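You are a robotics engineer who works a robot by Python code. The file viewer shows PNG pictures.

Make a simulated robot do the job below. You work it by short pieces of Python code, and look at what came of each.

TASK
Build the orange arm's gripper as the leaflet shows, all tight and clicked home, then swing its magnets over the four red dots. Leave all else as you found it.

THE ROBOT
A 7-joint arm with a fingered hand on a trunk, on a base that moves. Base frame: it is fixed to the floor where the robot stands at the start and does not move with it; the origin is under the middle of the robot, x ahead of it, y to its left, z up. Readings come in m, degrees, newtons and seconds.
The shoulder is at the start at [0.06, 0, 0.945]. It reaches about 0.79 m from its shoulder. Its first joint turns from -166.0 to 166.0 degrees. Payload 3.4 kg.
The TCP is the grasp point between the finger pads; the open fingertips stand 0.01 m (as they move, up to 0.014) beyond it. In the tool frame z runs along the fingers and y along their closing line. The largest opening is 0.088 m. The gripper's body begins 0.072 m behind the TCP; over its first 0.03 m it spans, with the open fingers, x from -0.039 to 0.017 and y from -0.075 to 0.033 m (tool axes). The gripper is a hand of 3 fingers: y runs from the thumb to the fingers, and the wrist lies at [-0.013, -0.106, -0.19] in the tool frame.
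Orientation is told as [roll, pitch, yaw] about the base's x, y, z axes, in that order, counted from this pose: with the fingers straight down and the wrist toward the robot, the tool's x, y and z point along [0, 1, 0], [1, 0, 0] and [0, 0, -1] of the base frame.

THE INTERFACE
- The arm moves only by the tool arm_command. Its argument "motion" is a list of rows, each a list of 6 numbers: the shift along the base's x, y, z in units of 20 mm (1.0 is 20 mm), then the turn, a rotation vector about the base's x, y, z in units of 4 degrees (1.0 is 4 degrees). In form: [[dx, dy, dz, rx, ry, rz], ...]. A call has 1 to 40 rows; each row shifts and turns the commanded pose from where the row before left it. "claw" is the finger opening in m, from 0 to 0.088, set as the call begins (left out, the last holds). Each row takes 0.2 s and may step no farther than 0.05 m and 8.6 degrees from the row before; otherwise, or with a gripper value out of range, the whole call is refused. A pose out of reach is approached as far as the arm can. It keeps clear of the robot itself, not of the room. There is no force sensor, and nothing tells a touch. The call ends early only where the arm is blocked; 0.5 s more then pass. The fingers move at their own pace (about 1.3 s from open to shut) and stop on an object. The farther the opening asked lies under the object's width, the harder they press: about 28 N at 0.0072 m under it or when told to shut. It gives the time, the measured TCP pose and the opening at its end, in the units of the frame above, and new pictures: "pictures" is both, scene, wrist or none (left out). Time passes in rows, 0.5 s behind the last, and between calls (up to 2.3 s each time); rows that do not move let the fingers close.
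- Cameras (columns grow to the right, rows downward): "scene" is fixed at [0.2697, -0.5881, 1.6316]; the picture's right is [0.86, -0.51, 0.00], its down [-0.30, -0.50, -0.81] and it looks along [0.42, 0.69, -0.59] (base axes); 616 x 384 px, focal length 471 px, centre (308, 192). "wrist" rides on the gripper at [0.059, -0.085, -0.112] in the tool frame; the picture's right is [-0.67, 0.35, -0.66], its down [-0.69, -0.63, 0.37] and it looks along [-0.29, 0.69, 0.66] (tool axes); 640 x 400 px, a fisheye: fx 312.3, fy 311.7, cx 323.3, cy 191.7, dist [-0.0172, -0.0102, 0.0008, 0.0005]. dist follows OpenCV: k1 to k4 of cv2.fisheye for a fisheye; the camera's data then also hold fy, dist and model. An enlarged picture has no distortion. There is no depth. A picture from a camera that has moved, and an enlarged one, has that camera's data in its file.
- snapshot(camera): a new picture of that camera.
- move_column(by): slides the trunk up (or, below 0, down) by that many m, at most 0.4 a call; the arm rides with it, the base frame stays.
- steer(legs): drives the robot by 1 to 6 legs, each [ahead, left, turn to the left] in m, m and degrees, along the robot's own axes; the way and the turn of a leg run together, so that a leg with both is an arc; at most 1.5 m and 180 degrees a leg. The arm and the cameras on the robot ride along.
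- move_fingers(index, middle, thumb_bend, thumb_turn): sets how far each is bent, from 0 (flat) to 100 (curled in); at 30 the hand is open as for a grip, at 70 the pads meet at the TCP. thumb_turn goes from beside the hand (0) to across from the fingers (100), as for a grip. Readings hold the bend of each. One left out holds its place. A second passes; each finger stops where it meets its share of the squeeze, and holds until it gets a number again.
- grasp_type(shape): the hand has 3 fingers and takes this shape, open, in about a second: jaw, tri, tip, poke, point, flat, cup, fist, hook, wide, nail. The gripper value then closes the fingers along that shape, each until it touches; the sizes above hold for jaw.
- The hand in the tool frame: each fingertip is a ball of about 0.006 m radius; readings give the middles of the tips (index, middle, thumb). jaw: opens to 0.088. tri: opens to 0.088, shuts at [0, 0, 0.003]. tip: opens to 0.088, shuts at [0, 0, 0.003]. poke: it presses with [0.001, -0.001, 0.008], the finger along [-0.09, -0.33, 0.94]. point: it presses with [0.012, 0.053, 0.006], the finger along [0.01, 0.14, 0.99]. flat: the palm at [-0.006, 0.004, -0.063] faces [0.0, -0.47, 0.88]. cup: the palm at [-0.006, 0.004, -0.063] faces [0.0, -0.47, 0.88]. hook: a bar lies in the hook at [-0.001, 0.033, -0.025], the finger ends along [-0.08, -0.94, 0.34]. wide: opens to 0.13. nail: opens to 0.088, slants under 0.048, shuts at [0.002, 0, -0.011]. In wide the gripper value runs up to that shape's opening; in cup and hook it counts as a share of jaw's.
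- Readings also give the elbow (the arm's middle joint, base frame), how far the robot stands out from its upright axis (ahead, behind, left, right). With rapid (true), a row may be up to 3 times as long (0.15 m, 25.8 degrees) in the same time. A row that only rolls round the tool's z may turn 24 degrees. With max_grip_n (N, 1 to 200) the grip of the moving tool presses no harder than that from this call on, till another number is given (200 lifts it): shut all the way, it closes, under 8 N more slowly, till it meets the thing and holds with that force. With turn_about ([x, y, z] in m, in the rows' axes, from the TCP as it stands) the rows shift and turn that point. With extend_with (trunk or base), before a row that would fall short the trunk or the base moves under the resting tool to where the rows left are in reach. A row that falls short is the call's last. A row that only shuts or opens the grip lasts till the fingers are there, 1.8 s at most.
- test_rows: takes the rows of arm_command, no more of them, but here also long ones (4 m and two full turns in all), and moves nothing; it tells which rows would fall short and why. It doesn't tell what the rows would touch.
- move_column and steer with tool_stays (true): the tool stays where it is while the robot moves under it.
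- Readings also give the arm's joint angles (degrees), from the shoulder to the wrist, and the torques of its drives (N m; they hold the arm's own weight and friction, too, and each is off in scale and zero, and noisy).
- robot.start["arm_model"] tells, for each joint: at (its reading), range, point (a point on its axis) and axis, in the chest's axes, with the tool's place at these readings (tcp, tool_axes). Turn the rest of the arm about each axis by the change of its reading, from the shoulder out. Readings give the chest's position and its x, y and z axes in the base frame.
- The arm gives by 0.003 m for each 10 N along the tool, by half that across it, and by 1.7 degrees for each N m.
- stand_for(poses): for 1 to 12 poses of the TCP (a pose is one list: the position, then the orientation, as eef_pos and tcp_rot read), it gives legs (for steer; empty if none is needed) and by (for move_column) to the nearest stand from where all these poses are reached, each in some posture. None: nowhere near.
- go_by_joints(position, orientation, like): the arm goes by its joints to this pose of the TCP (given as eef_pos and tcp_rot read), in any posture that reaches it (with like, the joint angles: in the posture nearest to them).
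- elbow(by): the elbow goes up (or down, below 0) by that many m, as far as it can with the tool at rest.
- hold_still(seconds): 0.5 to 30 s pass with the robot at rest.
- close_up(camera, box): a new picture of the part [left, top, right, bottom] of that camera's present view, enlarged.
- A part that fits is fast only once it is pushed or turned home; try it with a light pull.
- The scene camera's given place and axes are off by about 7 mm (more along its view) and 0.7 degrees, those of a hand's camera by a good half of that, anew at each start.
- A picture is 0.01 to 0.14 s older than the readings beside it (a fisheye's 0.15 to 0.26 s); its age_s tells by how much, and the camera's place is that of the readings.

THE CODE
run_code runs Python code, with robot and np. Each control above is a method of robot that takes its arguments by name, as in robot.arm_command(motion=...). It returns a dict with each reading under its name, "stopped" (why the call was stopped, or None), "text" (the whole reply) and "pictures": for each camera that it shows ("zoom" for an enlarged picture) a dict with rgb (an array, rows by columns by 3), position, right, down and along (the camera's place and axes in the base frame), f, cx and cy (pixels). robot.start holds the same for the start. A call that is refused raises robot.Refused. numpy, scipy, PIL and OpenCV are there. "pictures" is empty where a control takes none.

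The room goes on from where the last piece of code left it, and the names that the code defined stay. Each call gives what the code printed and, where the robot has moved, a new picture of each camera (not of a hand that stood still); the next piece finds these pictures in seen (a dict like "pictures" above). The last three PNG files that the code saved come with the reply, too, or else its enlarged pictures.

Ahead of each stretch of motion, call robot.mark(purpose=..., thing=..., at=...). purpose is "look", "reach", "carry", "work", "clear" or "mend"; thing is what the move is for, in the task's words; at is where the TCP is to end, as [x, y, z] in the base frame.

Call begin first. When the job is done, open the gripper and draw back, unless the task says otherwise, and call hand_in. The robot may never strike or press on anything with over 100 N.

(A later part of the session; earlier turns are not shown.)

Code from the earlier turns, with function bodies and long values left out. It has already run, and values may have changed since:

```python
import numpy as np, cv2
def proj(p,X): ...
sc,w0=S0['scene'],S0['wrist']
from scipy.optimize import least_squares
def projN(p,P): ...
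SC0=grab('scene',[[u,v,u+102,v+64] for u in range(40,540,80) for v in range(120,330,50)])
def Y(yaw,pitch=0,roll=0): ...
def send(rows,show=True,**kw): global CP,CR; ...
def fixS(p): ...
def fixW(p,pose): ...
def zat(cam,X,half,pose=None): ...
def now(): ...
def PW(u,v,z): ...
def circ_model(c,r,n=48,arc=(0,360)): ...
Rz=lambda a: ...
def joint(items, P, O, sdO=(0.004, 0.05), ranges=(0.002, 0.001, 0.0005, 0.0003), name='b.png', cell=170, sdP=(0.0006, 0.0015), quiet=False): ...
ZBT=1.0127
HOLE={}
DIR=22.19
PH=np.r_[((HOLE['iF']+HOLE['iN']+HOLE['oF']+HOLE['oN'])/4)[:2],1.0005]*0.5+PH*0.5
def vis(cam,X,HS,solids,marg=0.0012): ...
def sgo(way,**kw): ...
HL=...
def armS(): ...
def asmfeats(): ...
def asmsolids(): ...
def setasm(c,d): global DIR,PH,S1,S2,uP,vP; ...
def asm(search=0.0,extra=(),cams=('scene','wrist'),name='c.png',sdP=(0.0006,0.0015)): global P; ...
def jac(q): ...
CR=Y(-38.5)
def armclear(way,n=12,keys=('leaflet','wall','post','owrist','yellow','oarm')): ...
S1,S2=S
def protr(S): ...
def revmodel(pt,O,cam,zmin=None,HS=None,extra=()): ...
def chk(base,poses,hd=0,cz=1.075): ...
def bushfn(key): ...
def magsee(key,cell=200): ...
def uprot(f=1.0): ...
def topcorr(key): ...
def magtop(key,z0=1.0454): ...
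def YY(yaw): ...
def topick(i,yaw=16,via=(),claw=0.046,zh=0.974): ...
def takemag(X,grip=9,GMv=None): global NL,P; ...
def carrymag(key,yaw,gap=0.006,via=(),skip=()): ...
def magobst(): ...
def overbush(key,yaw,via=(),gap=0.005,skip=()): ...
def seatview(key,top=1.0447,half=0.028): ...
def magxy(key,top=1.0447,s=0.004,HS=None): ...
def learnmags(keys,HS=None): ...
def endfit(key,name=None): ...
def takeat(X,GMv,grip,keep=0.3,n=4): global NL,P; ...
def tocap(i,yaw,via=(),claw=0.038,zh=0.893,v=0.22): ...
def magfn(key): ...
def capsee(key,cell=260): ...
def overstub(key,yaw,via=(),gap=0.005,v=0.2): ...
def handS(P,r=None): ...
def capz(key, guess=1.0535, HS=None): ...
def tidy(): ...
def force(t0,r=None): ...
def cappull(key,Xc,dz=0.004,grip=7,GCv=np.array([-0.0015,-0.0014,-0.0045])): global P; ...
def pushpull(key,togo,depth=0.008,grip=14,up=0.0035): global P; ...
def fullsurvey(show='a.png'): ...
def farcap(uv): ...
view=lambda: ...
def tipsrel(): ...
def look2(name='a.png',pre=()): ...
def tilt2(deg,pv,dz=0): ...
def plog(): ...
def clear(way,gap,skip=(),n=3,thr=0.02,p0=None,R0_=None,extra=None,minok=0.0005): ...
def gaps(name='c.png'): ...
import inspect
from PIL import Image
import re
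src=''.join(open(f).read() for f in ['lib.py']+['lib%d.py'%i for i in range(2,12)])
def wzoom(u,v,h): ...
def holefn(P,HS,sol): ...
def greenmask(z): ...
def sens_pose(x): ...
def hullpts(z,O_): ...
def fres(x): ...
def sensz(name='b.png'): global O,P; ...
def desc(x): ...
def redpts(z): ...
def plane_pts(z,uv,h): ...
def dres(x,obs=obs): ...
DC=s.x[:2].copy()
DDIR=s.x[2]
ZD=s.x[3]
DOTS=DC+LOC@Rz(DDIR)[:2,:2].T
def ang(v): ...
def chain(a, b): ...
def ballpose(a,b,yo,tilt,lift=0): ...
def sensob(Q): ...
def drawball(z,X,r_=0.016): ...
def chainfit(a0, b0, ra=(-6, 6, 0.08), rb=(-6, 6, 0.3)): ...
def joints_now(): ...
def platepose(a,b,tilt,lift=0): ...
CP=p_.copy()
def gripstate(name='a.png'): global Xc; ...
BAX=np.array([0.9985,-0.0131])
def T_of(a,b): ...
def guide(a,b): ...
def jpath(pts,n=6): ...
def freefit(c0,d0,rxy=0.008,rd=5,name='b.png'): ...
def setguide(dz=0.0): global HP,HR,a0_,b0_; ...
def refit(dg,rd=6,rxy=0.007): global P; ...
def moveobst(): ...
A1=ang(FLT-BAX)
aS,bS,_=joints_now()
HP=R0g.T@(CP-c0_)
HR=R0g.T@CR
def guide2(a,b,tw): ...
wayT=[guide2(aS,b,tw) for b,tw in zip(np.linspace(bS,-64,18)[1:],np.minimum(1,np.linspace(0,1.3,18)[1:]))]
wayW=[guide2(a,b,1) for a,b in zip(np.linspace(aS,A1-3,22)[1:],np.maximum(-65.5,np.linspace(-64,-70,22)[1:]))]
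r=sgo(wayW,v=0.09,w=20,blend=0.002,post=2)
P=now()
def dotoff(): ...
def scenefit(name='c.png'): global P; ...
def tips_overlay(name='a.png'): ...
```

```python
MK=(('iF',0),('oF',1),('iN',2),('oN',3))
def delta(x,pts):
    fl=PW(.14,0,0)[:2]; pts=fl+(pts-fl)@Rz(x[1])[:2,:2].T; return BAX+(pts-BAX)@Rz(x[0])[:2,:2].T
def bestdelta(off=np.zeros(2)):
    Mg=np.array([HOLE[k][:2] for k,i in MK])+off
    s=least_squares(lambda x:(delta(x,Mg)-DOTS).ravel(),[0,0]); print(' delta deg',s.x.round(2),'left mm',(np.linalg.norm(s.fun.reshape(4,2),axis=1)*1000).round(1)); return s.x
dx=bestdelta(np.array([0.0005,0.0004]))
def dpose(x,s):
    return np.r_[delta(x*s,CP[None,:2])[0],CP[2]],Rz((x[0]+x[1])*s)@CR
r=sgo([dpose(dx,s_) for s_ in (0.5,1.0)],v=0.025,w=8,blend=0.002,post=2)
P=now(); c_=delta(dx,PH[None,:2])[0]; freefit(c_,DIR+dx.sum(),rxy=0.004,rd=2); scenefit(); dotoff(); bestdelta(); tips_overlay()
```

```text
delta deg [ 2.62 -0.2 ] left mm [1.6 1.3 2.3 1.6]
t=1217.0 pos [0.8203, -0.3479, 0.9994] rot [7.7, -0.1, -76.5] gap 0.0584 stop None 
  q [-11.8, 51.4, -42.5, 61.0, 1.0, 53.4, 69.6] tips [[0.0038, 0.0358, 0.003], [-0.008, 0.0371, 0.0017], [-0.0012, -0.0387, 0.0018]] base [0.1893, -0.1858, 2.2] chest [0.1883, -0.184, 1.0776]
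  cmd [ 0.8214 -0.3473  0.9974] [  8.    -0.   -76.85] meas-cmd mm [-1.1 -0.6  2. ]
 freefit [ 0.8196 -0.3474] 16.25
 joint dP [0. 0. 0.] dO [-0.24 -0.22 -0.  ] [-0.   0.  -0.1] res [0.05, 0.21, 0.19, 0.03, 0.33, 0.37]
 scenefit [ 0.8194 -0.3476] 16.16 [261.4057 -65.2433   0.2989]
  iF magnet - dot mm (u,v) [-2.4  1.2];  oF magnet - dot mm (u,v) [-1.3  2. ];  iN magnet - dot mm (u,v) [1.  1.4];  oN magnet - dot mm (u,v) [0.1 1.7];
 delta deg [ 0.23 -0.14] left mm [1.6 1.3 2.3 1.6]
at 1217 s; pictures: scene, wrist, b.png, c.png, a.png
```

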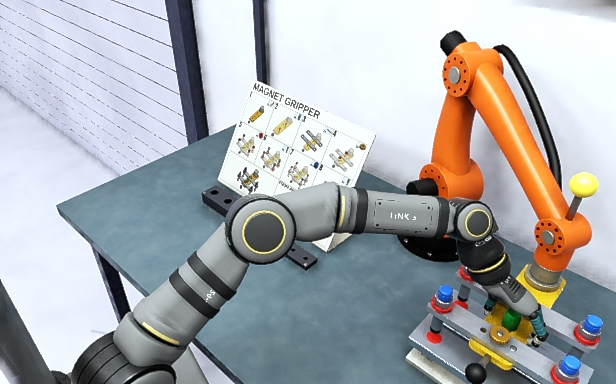

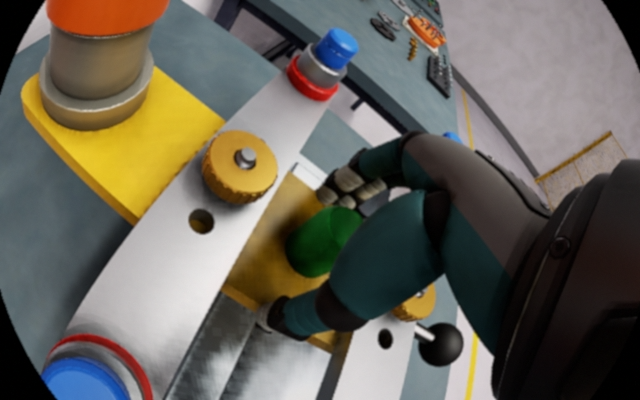

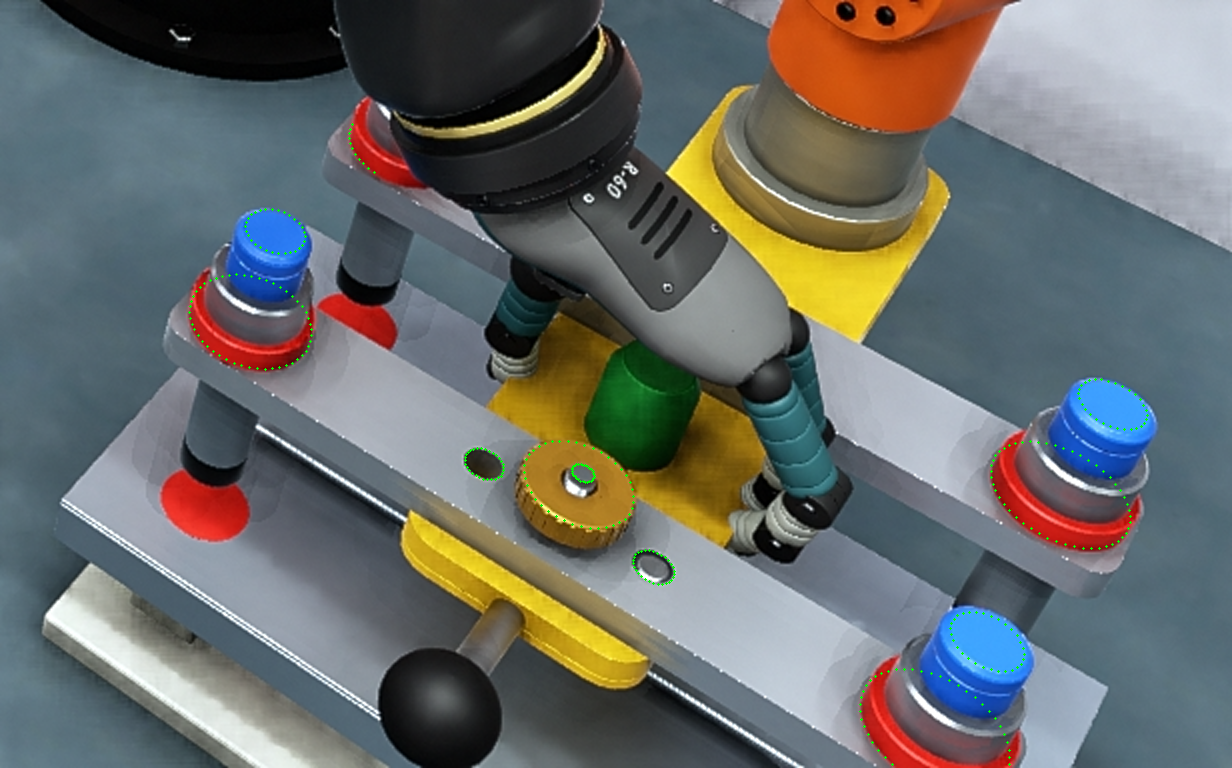

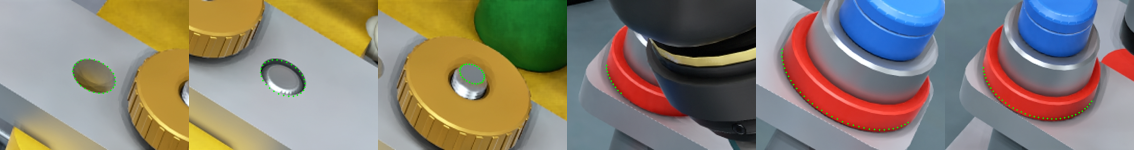

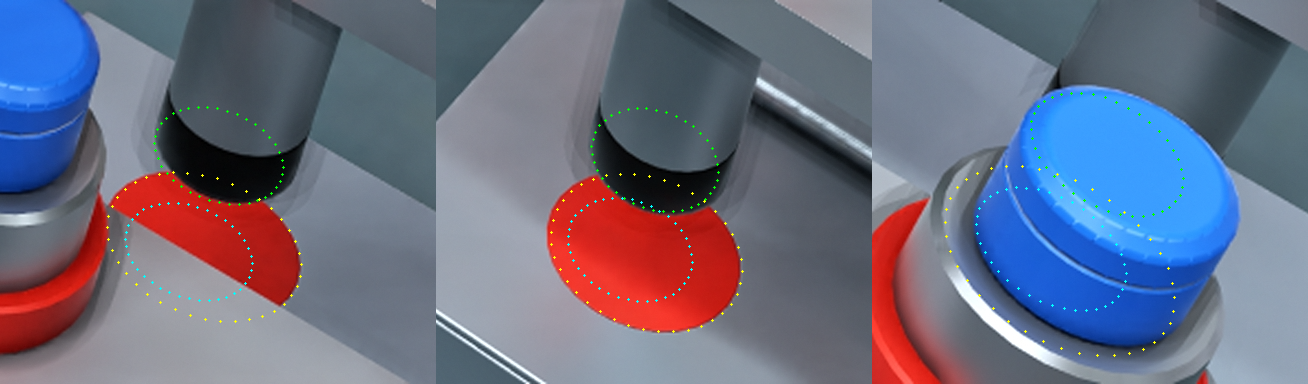

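```python
upT=CP-0.075*CR[:,2]
robot.mark(purpose='clear',thing="orange arm's gripper",at=[float(x) for x in upT])
r=send([[0]*6]*3,claw=0.088,max_grip_n=200,show=False)
P=now(); scenefit(name=None); Xc=np.r_[PH[:2],0.9946]
print([(((P[0]+P[1]@t_)-Xc)@Rz(DIR)*1000).round(1).tolist() for t_ in r['fingertips']])
clear([upT],0.088,thr=0.03)
r=sgo([upT],v=0.08,post=2)
P=now(); scenefit(); dotoff(); tips_overlay()
```

```text
joint dP [0. 0. 0.] dO [-0.05 -0.18 -0.  ] [ 0.   0.  -0.3] res [0.03, 0.3, 0.27, 0.19, 0.38]
 scenefit [ 0.8193 -0.3478] 15.9 [261.452  -65.5553   0.2997]
[[3.6, -50.8, 0.7], [-10.6, -50.1, -2.3], [4.0, 49.6, 1.2]]
clearance: [('plate', 5, 'thumb', 0.0), ('barOut', 10, 'middle', 0.0), ('sensor', 16, 'thumb', 0.0), ('barIn', 20, 'thumb', 0.0)]
t=1224.7 pos [0.8122, -0.3499, 1.0721] rot [7.7, 0.0, -76.6] gap 0.0827 stop None 
  q [-10.4, 46.2, -43.0, 55.0, 0.3, 62.7, 65.6] tips [[0.0039, 0.0504, 0.0024], [-0.0106, 0.0503, 0.0034], [0.0002, -0.0499, 0.0013]] base [0.1893, -0.1858, 2.2] chest [0.1883, -0.1839, 1.0776]
  cmd [ 0.8113 -0.3497  1.0716] [  8.    -0.   -76.85] meas-cmd mm [ 0.9 -0.2  0.5]
 joint dP [0. 0. 0.] dO [ 0.19  0.15 -0.  ] [-0.   0.   0.3] res [0.06, 0.21, 0.14, 0.18, 0.08, 0.2, 0.15, 0.34, 0.38]
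 scenefit [ 0.8195 -0.3477] 16.23 [261.4183 -65.1833   0.2988]
  iF magnet - dot mm (u,v) [-2.4  1.2];  oF magnet - dot mm (u,v) [-1.3  1.9];  iN magnet - dot mm (u,v) [1.2 1.4];  oN magnet - dot mm (u,v) [0.3 1.6];
at 1225 s; pictures: scene, wrist, c.png, a.png
```

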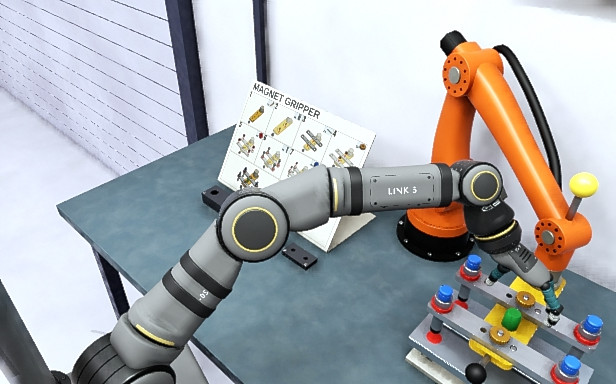

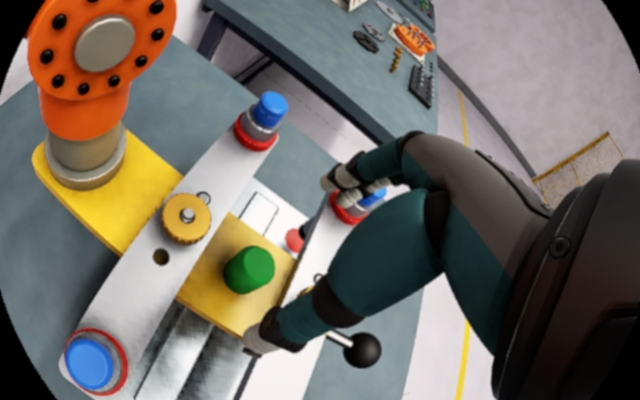

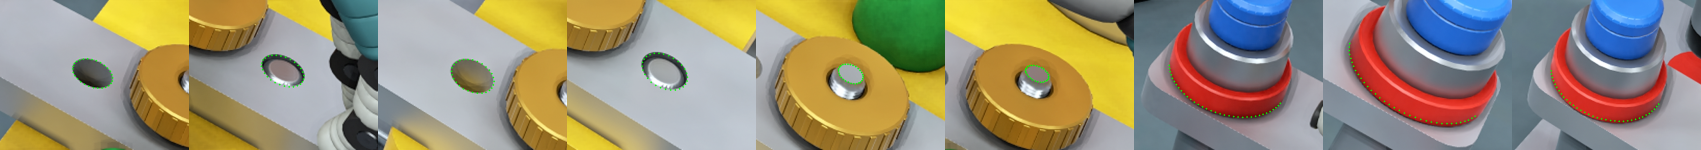

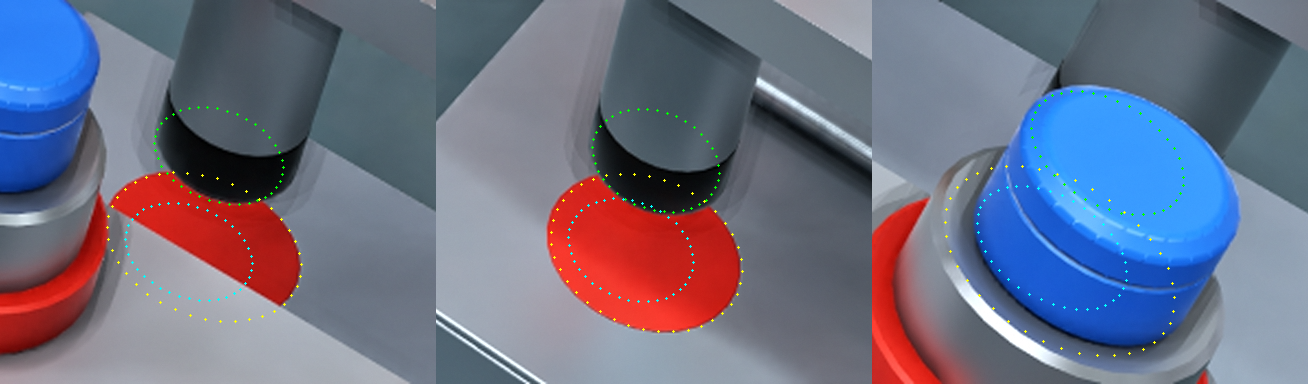

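```python
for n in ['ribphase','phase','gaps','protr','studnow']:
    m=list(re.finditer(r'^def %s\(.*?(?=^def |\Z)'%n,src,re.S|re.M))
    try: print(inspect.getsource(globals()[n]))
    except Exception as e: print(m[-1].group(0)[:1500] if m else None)
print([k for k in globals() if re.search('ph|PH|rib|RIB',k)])
z=fixW(zat('wrist',np.r_[DOTS[3],0.935],0.035,P),P); im=z['rgb'].copy()
for Xq,r_,col in ((np.r_[HOLE['oN'][:2],0.945],0.009,(0,255,0)),(np.r_[DOTS[3],ZD],0.0138,(255,255,0))):
    for uv in projN(z,circ_model(Xq,r_,40)[0]): cv2.circle(im,(int(round(uv[0])),int(round(uv[1]))),2,col,-1)
row1=[cv2.resize(im,(320,320))]+[cv2.resize(fixW(zat('wrist',Xq,h,P),P)['rgb'],(320,320)) for Xq,h in ((PW(*HL['iN'],1.033),0.03),(PW(0.05,0,1.02),0.035),(PH+[0,0,0.012],0.028))]
row2=[cv2.resize(fixS(zat('scene',Xq,h))['rgb'][:,116:500],(320,320)) for Xq,h in ((PW(*HL['iF'],1.033),0.028),(PW(*HL['oF'],1.033),0.028),(PW(*HL['iN'],1.033),0.028),(PW(*HL['oN'],1.04),0.02))]
row3=[cv2.resize(fixS(zat('scene',Xq,h))['rgb'][:,116:500],(320,320)) for Xq,h in ((PW(.05,-0.006,1.018),0.028),(PW(-.05,-0.006,1.018),0.028),(PH+[0,0,0.014],0.026),(np.r_[DC,0.98],0.15))]
Image.fromarray(np.vstack([np.hstack(row1),np.hstack(row2),np.hstack(row3)])).save('a.png')
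```

```text
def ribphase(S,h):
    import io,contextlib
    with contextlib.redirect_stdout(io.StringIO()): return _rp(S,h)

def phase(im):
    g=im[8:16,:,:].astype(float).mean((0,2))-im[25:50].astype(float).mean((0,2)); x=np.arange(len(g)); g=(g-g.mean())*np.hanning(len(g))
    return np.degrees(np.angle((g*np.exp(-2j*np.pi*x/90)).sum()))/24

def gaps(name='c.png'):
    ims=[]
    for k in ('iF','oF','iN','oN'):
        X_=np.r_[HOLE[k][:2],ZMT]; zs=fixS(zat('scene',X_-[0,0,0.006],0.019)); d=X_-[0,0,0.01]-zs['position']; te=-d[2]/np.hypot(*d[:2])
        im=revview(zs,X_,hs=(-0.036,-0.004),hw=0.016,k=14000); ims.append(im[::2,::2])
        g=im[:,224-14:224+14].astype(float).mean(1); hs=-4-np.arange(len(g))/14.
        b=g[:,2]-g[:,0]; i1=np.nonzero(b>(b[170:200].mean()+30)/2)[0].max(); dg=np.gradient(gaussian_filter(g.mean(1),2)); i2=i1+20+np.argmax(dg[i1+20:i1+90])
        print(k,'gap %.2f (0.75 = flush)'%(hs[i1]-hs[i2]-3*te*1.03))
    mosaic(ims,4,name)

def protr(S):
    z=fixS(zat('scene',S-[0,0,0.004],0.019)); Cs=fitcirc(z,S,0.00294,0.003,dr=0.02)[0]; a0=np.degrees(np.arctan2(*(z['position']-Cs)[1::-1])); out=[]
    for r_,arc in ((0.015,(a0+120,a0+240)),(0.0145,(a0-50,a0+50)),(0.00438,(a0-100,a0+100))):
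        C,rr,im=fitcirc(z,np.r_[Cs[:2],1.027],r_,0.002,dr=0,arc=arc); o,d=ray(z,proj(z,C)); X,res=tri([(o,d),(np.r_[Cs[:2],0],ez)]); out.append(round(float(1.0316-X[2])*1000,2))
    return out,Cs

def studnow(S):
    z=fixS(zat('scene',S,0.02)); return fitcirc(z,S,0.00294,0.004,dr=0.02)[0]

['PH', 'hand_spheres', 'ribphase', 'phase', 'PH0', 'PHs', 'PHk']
at 1225 s; pictures: a.png
```

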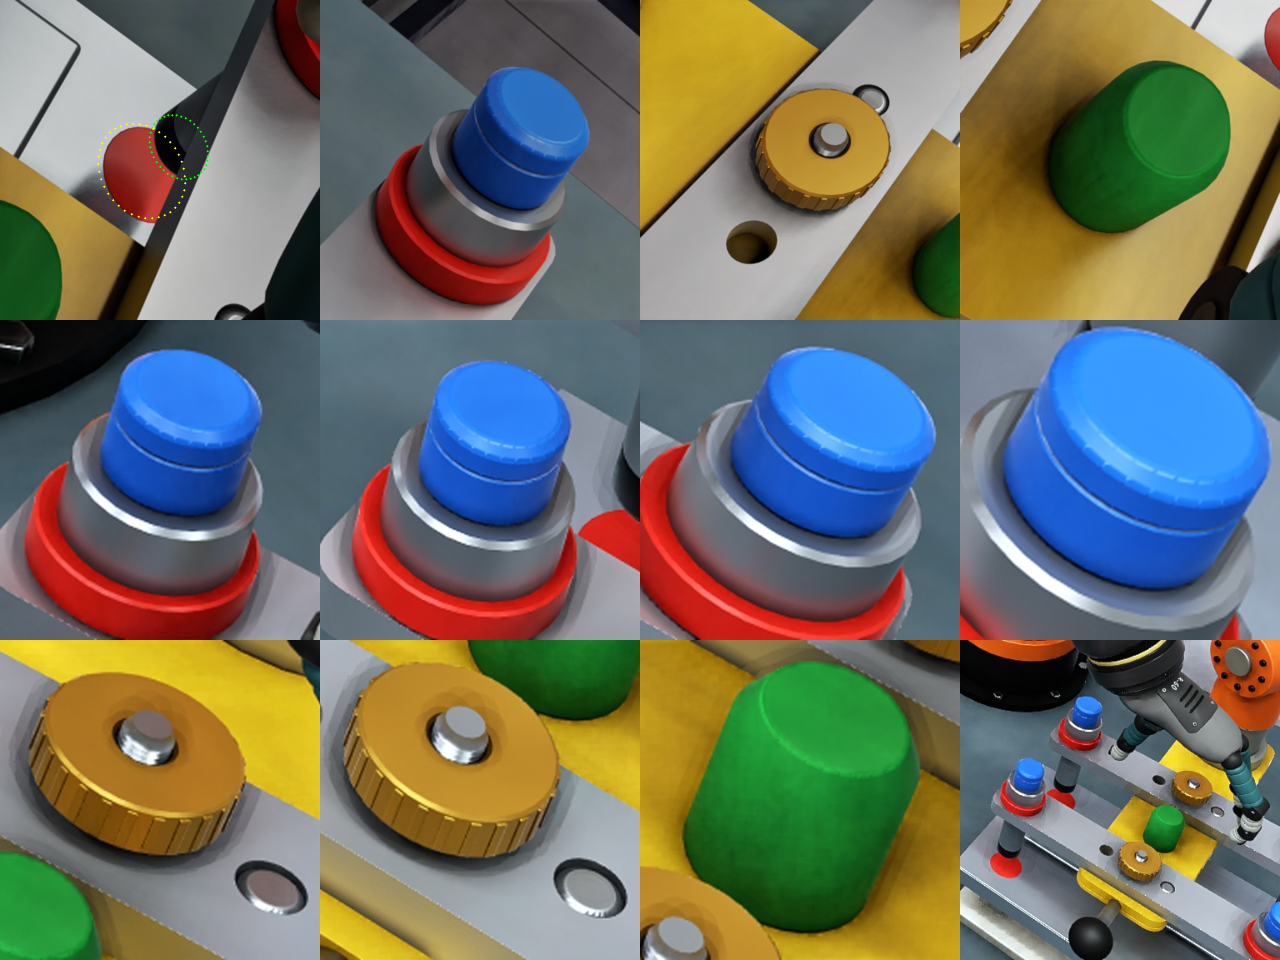

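```python
for S_q in (S1,S2):
    try: print(protr(S_q))
    except Exception as e: print('protr',e)
try: gaps()
except Exception as e: print('gaps',e)
asm(name=None); XS4=sensz()
s=robot.snapshot(camera='scene')['pictures']['scene']
first=SC0['rgb'] if isinstance(SC0,dict) and 'rgb' in SC0 else robot.start['pictures']['scene']['rgb']
Image.fromarray(np.hstack([first,s['rgb']])).save('a.png')
```

```text
([4.73, 5.15, 4.61], array([ 0.7716, -0.3616,  1.0316]))
([4.76, 5.12, 4.56], array([ 0.8676, -0.334 ,  1.0316]))
iF gap 0.71 (0.75 = flush)
oF gap 0.75 (0.75 = flush)
iN gap 0.61 (0.75 = flush)
oN gap 0.66 (0.75 = flush)
 asm PH [ 0.8196 -0.3476] DIR 16.23 moved mm [0.1 0.1] deg -0.01 n 6 3
 joint dP [ 0.03 -0.07 -0.17] dO [ 0.03 -0.02 -0.  ] [ 0. -0.  0.] res [0.07, 0.09, 0.03]
 sensor top rel PH mm [ 0.05 -0.23 32.62] tilt [-0.1 -0.1]
at 1225 s; pictures: c.png, b.png, a.png
```

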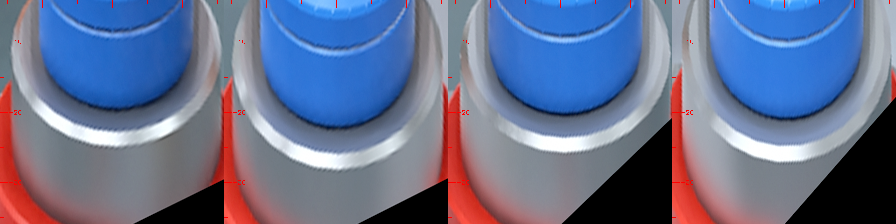

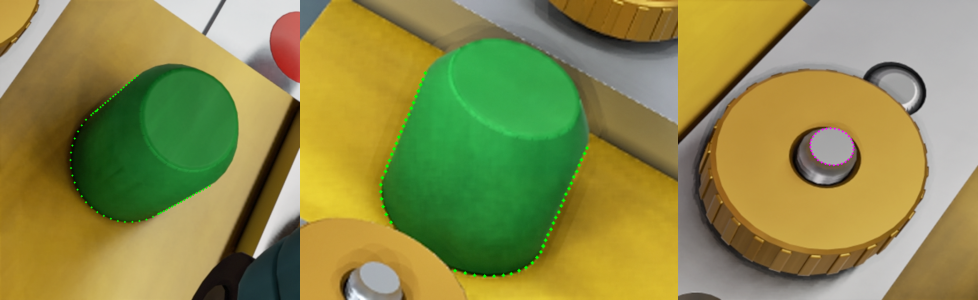

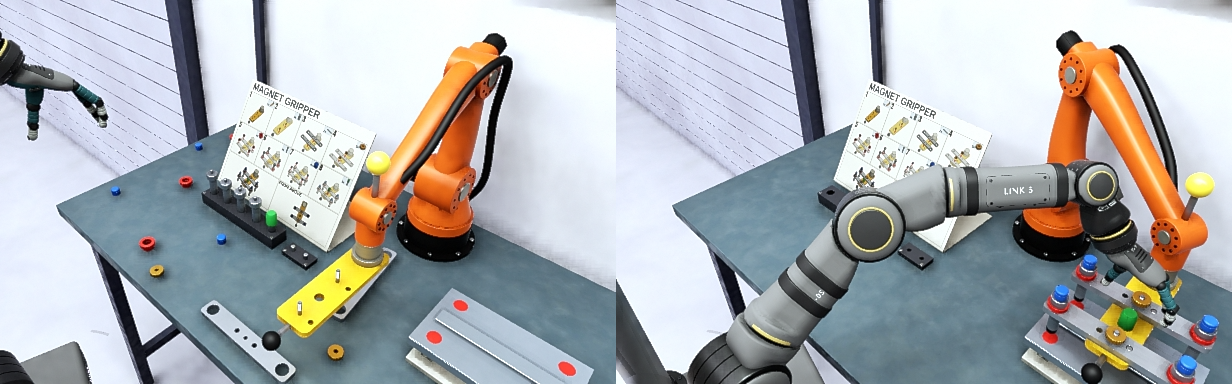

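```python
wayE=[(CP+[-0.025,-0.005,0.045],CR),(np.array([0.60,-0.31,1.16]),Y(-60))]
clear(wayE,0.088,thr=0.06); armclear(wayE)
robot.mark(purpose='clear',thing="orange arm's gripper",at=[0.60,-0.31,1.16])
r=sgo(wayE,v=0.18,blend=0.025,post=2)
P=now(); scenefit(name=None); dotoff()
Image.fromarray(cv2.resize(fixS(zat('scene',np.r_[DC,0.99],0.14))['rgb'],None,fx=2,fy=2,interpolation=cv2.INTER_CUBIC)).save('a.png')
```

```text
clearance: [('topoN', 42, 'middle', 0.0), ('sensor', 47, 'thumb', 0.0), ('topoF', 50, 'thumb', 0.03), ('barOut', 52, 'middle', 0.0), ('nuts', 53, 'middle', 0.0), ('topiF', 59, 'thumb', 0.0)]
arm clearance {} q end [-38. -17. -39. 107. -45.  71.  69.] elbow [ 0.224 -0.232  1.335]
t=1227.1 pos [0.5989, -0.3111, 1.1602] rot [-0.1, -0.1, -60.0] gap 0.0827 stop None 
  q [-44.1, -18.6, -44.4, 106.5, -47.6, 72.4, 70.6] tips [[0.0039, 0.0504, 0.0024], [-0.0106, 0.0503, 0.0034], [0.0002, -0.0499, 0.0013]] base [0.1893, -0.1858, 2.2] chest [0.1871, -0.1831, 1.077]
  cmd [ 0.6  -0.31  1.16] [ -0.   0. -60.] meas-cmd mm [-1.1 -1.1  0.2]
 joint dP [0. 0. 0.] dO [-0.12 -0.06  0.  ] [-0.  0. -0.] res [0.03, 0.22, 0.09, 0.19, 0.09, 0.22, 0.23, 0.34, 0.37]
 scenefit [ 0.8195 -0.3476] 16.19 [261.423  -65.2374   0.2988]
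  iF magnet - dot mm (u,v) [-2.4  1.2];  oF magnet - dot mm (u,v) [-1.2  2. ];  iN magnet - dot mm (u,v) [1.1 1.4];  oN magnet - dot mm (u,v) [0.2 1.7];
at 1227 s; pictures: scene, wrist, a.png
```

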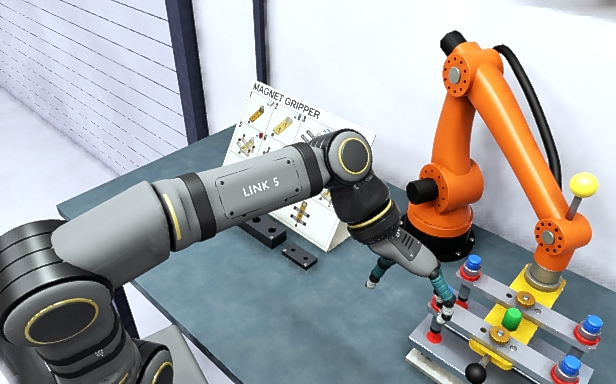

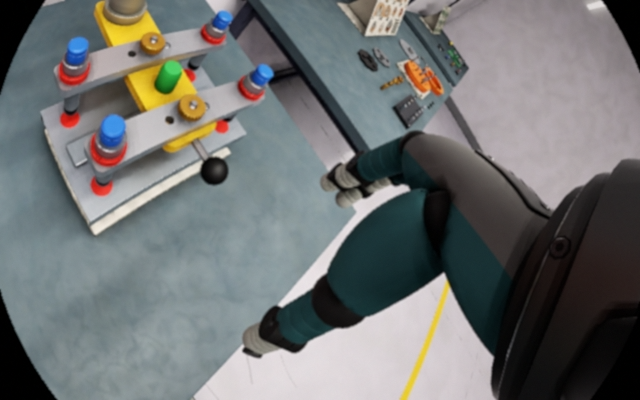

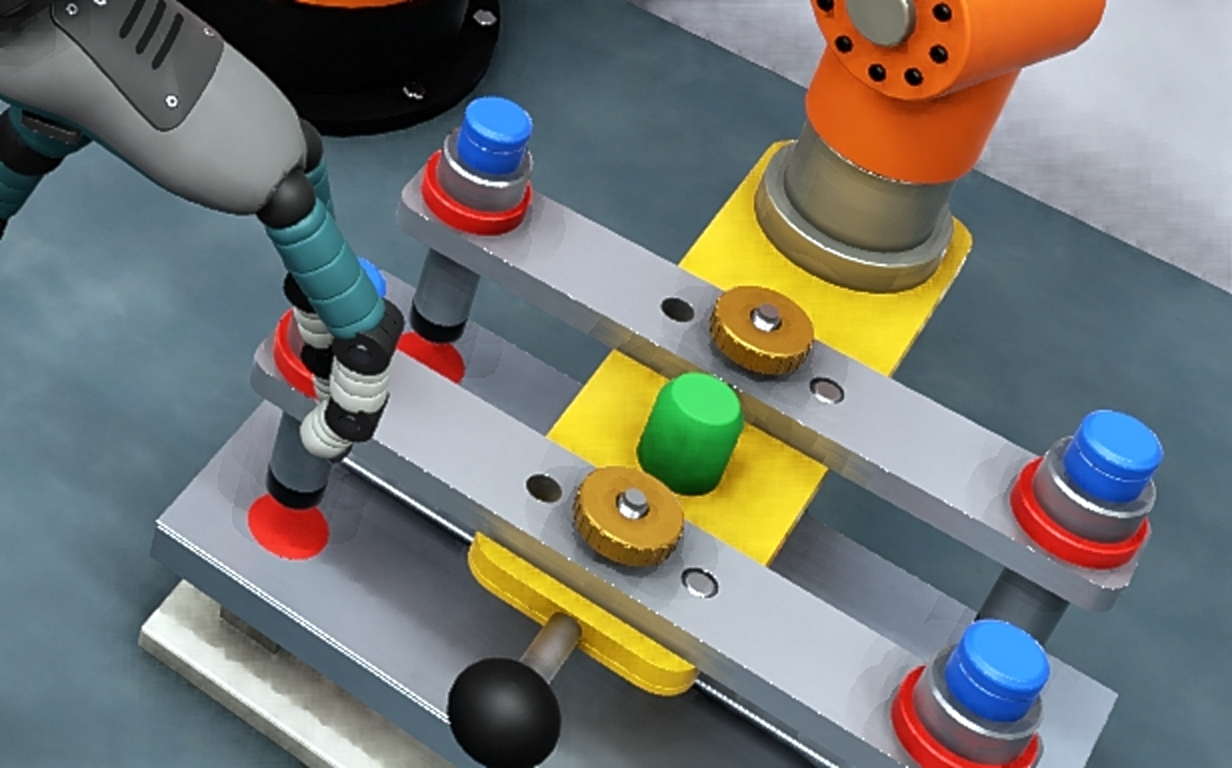

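Request:
hand_in()

```text
Handed in.
```

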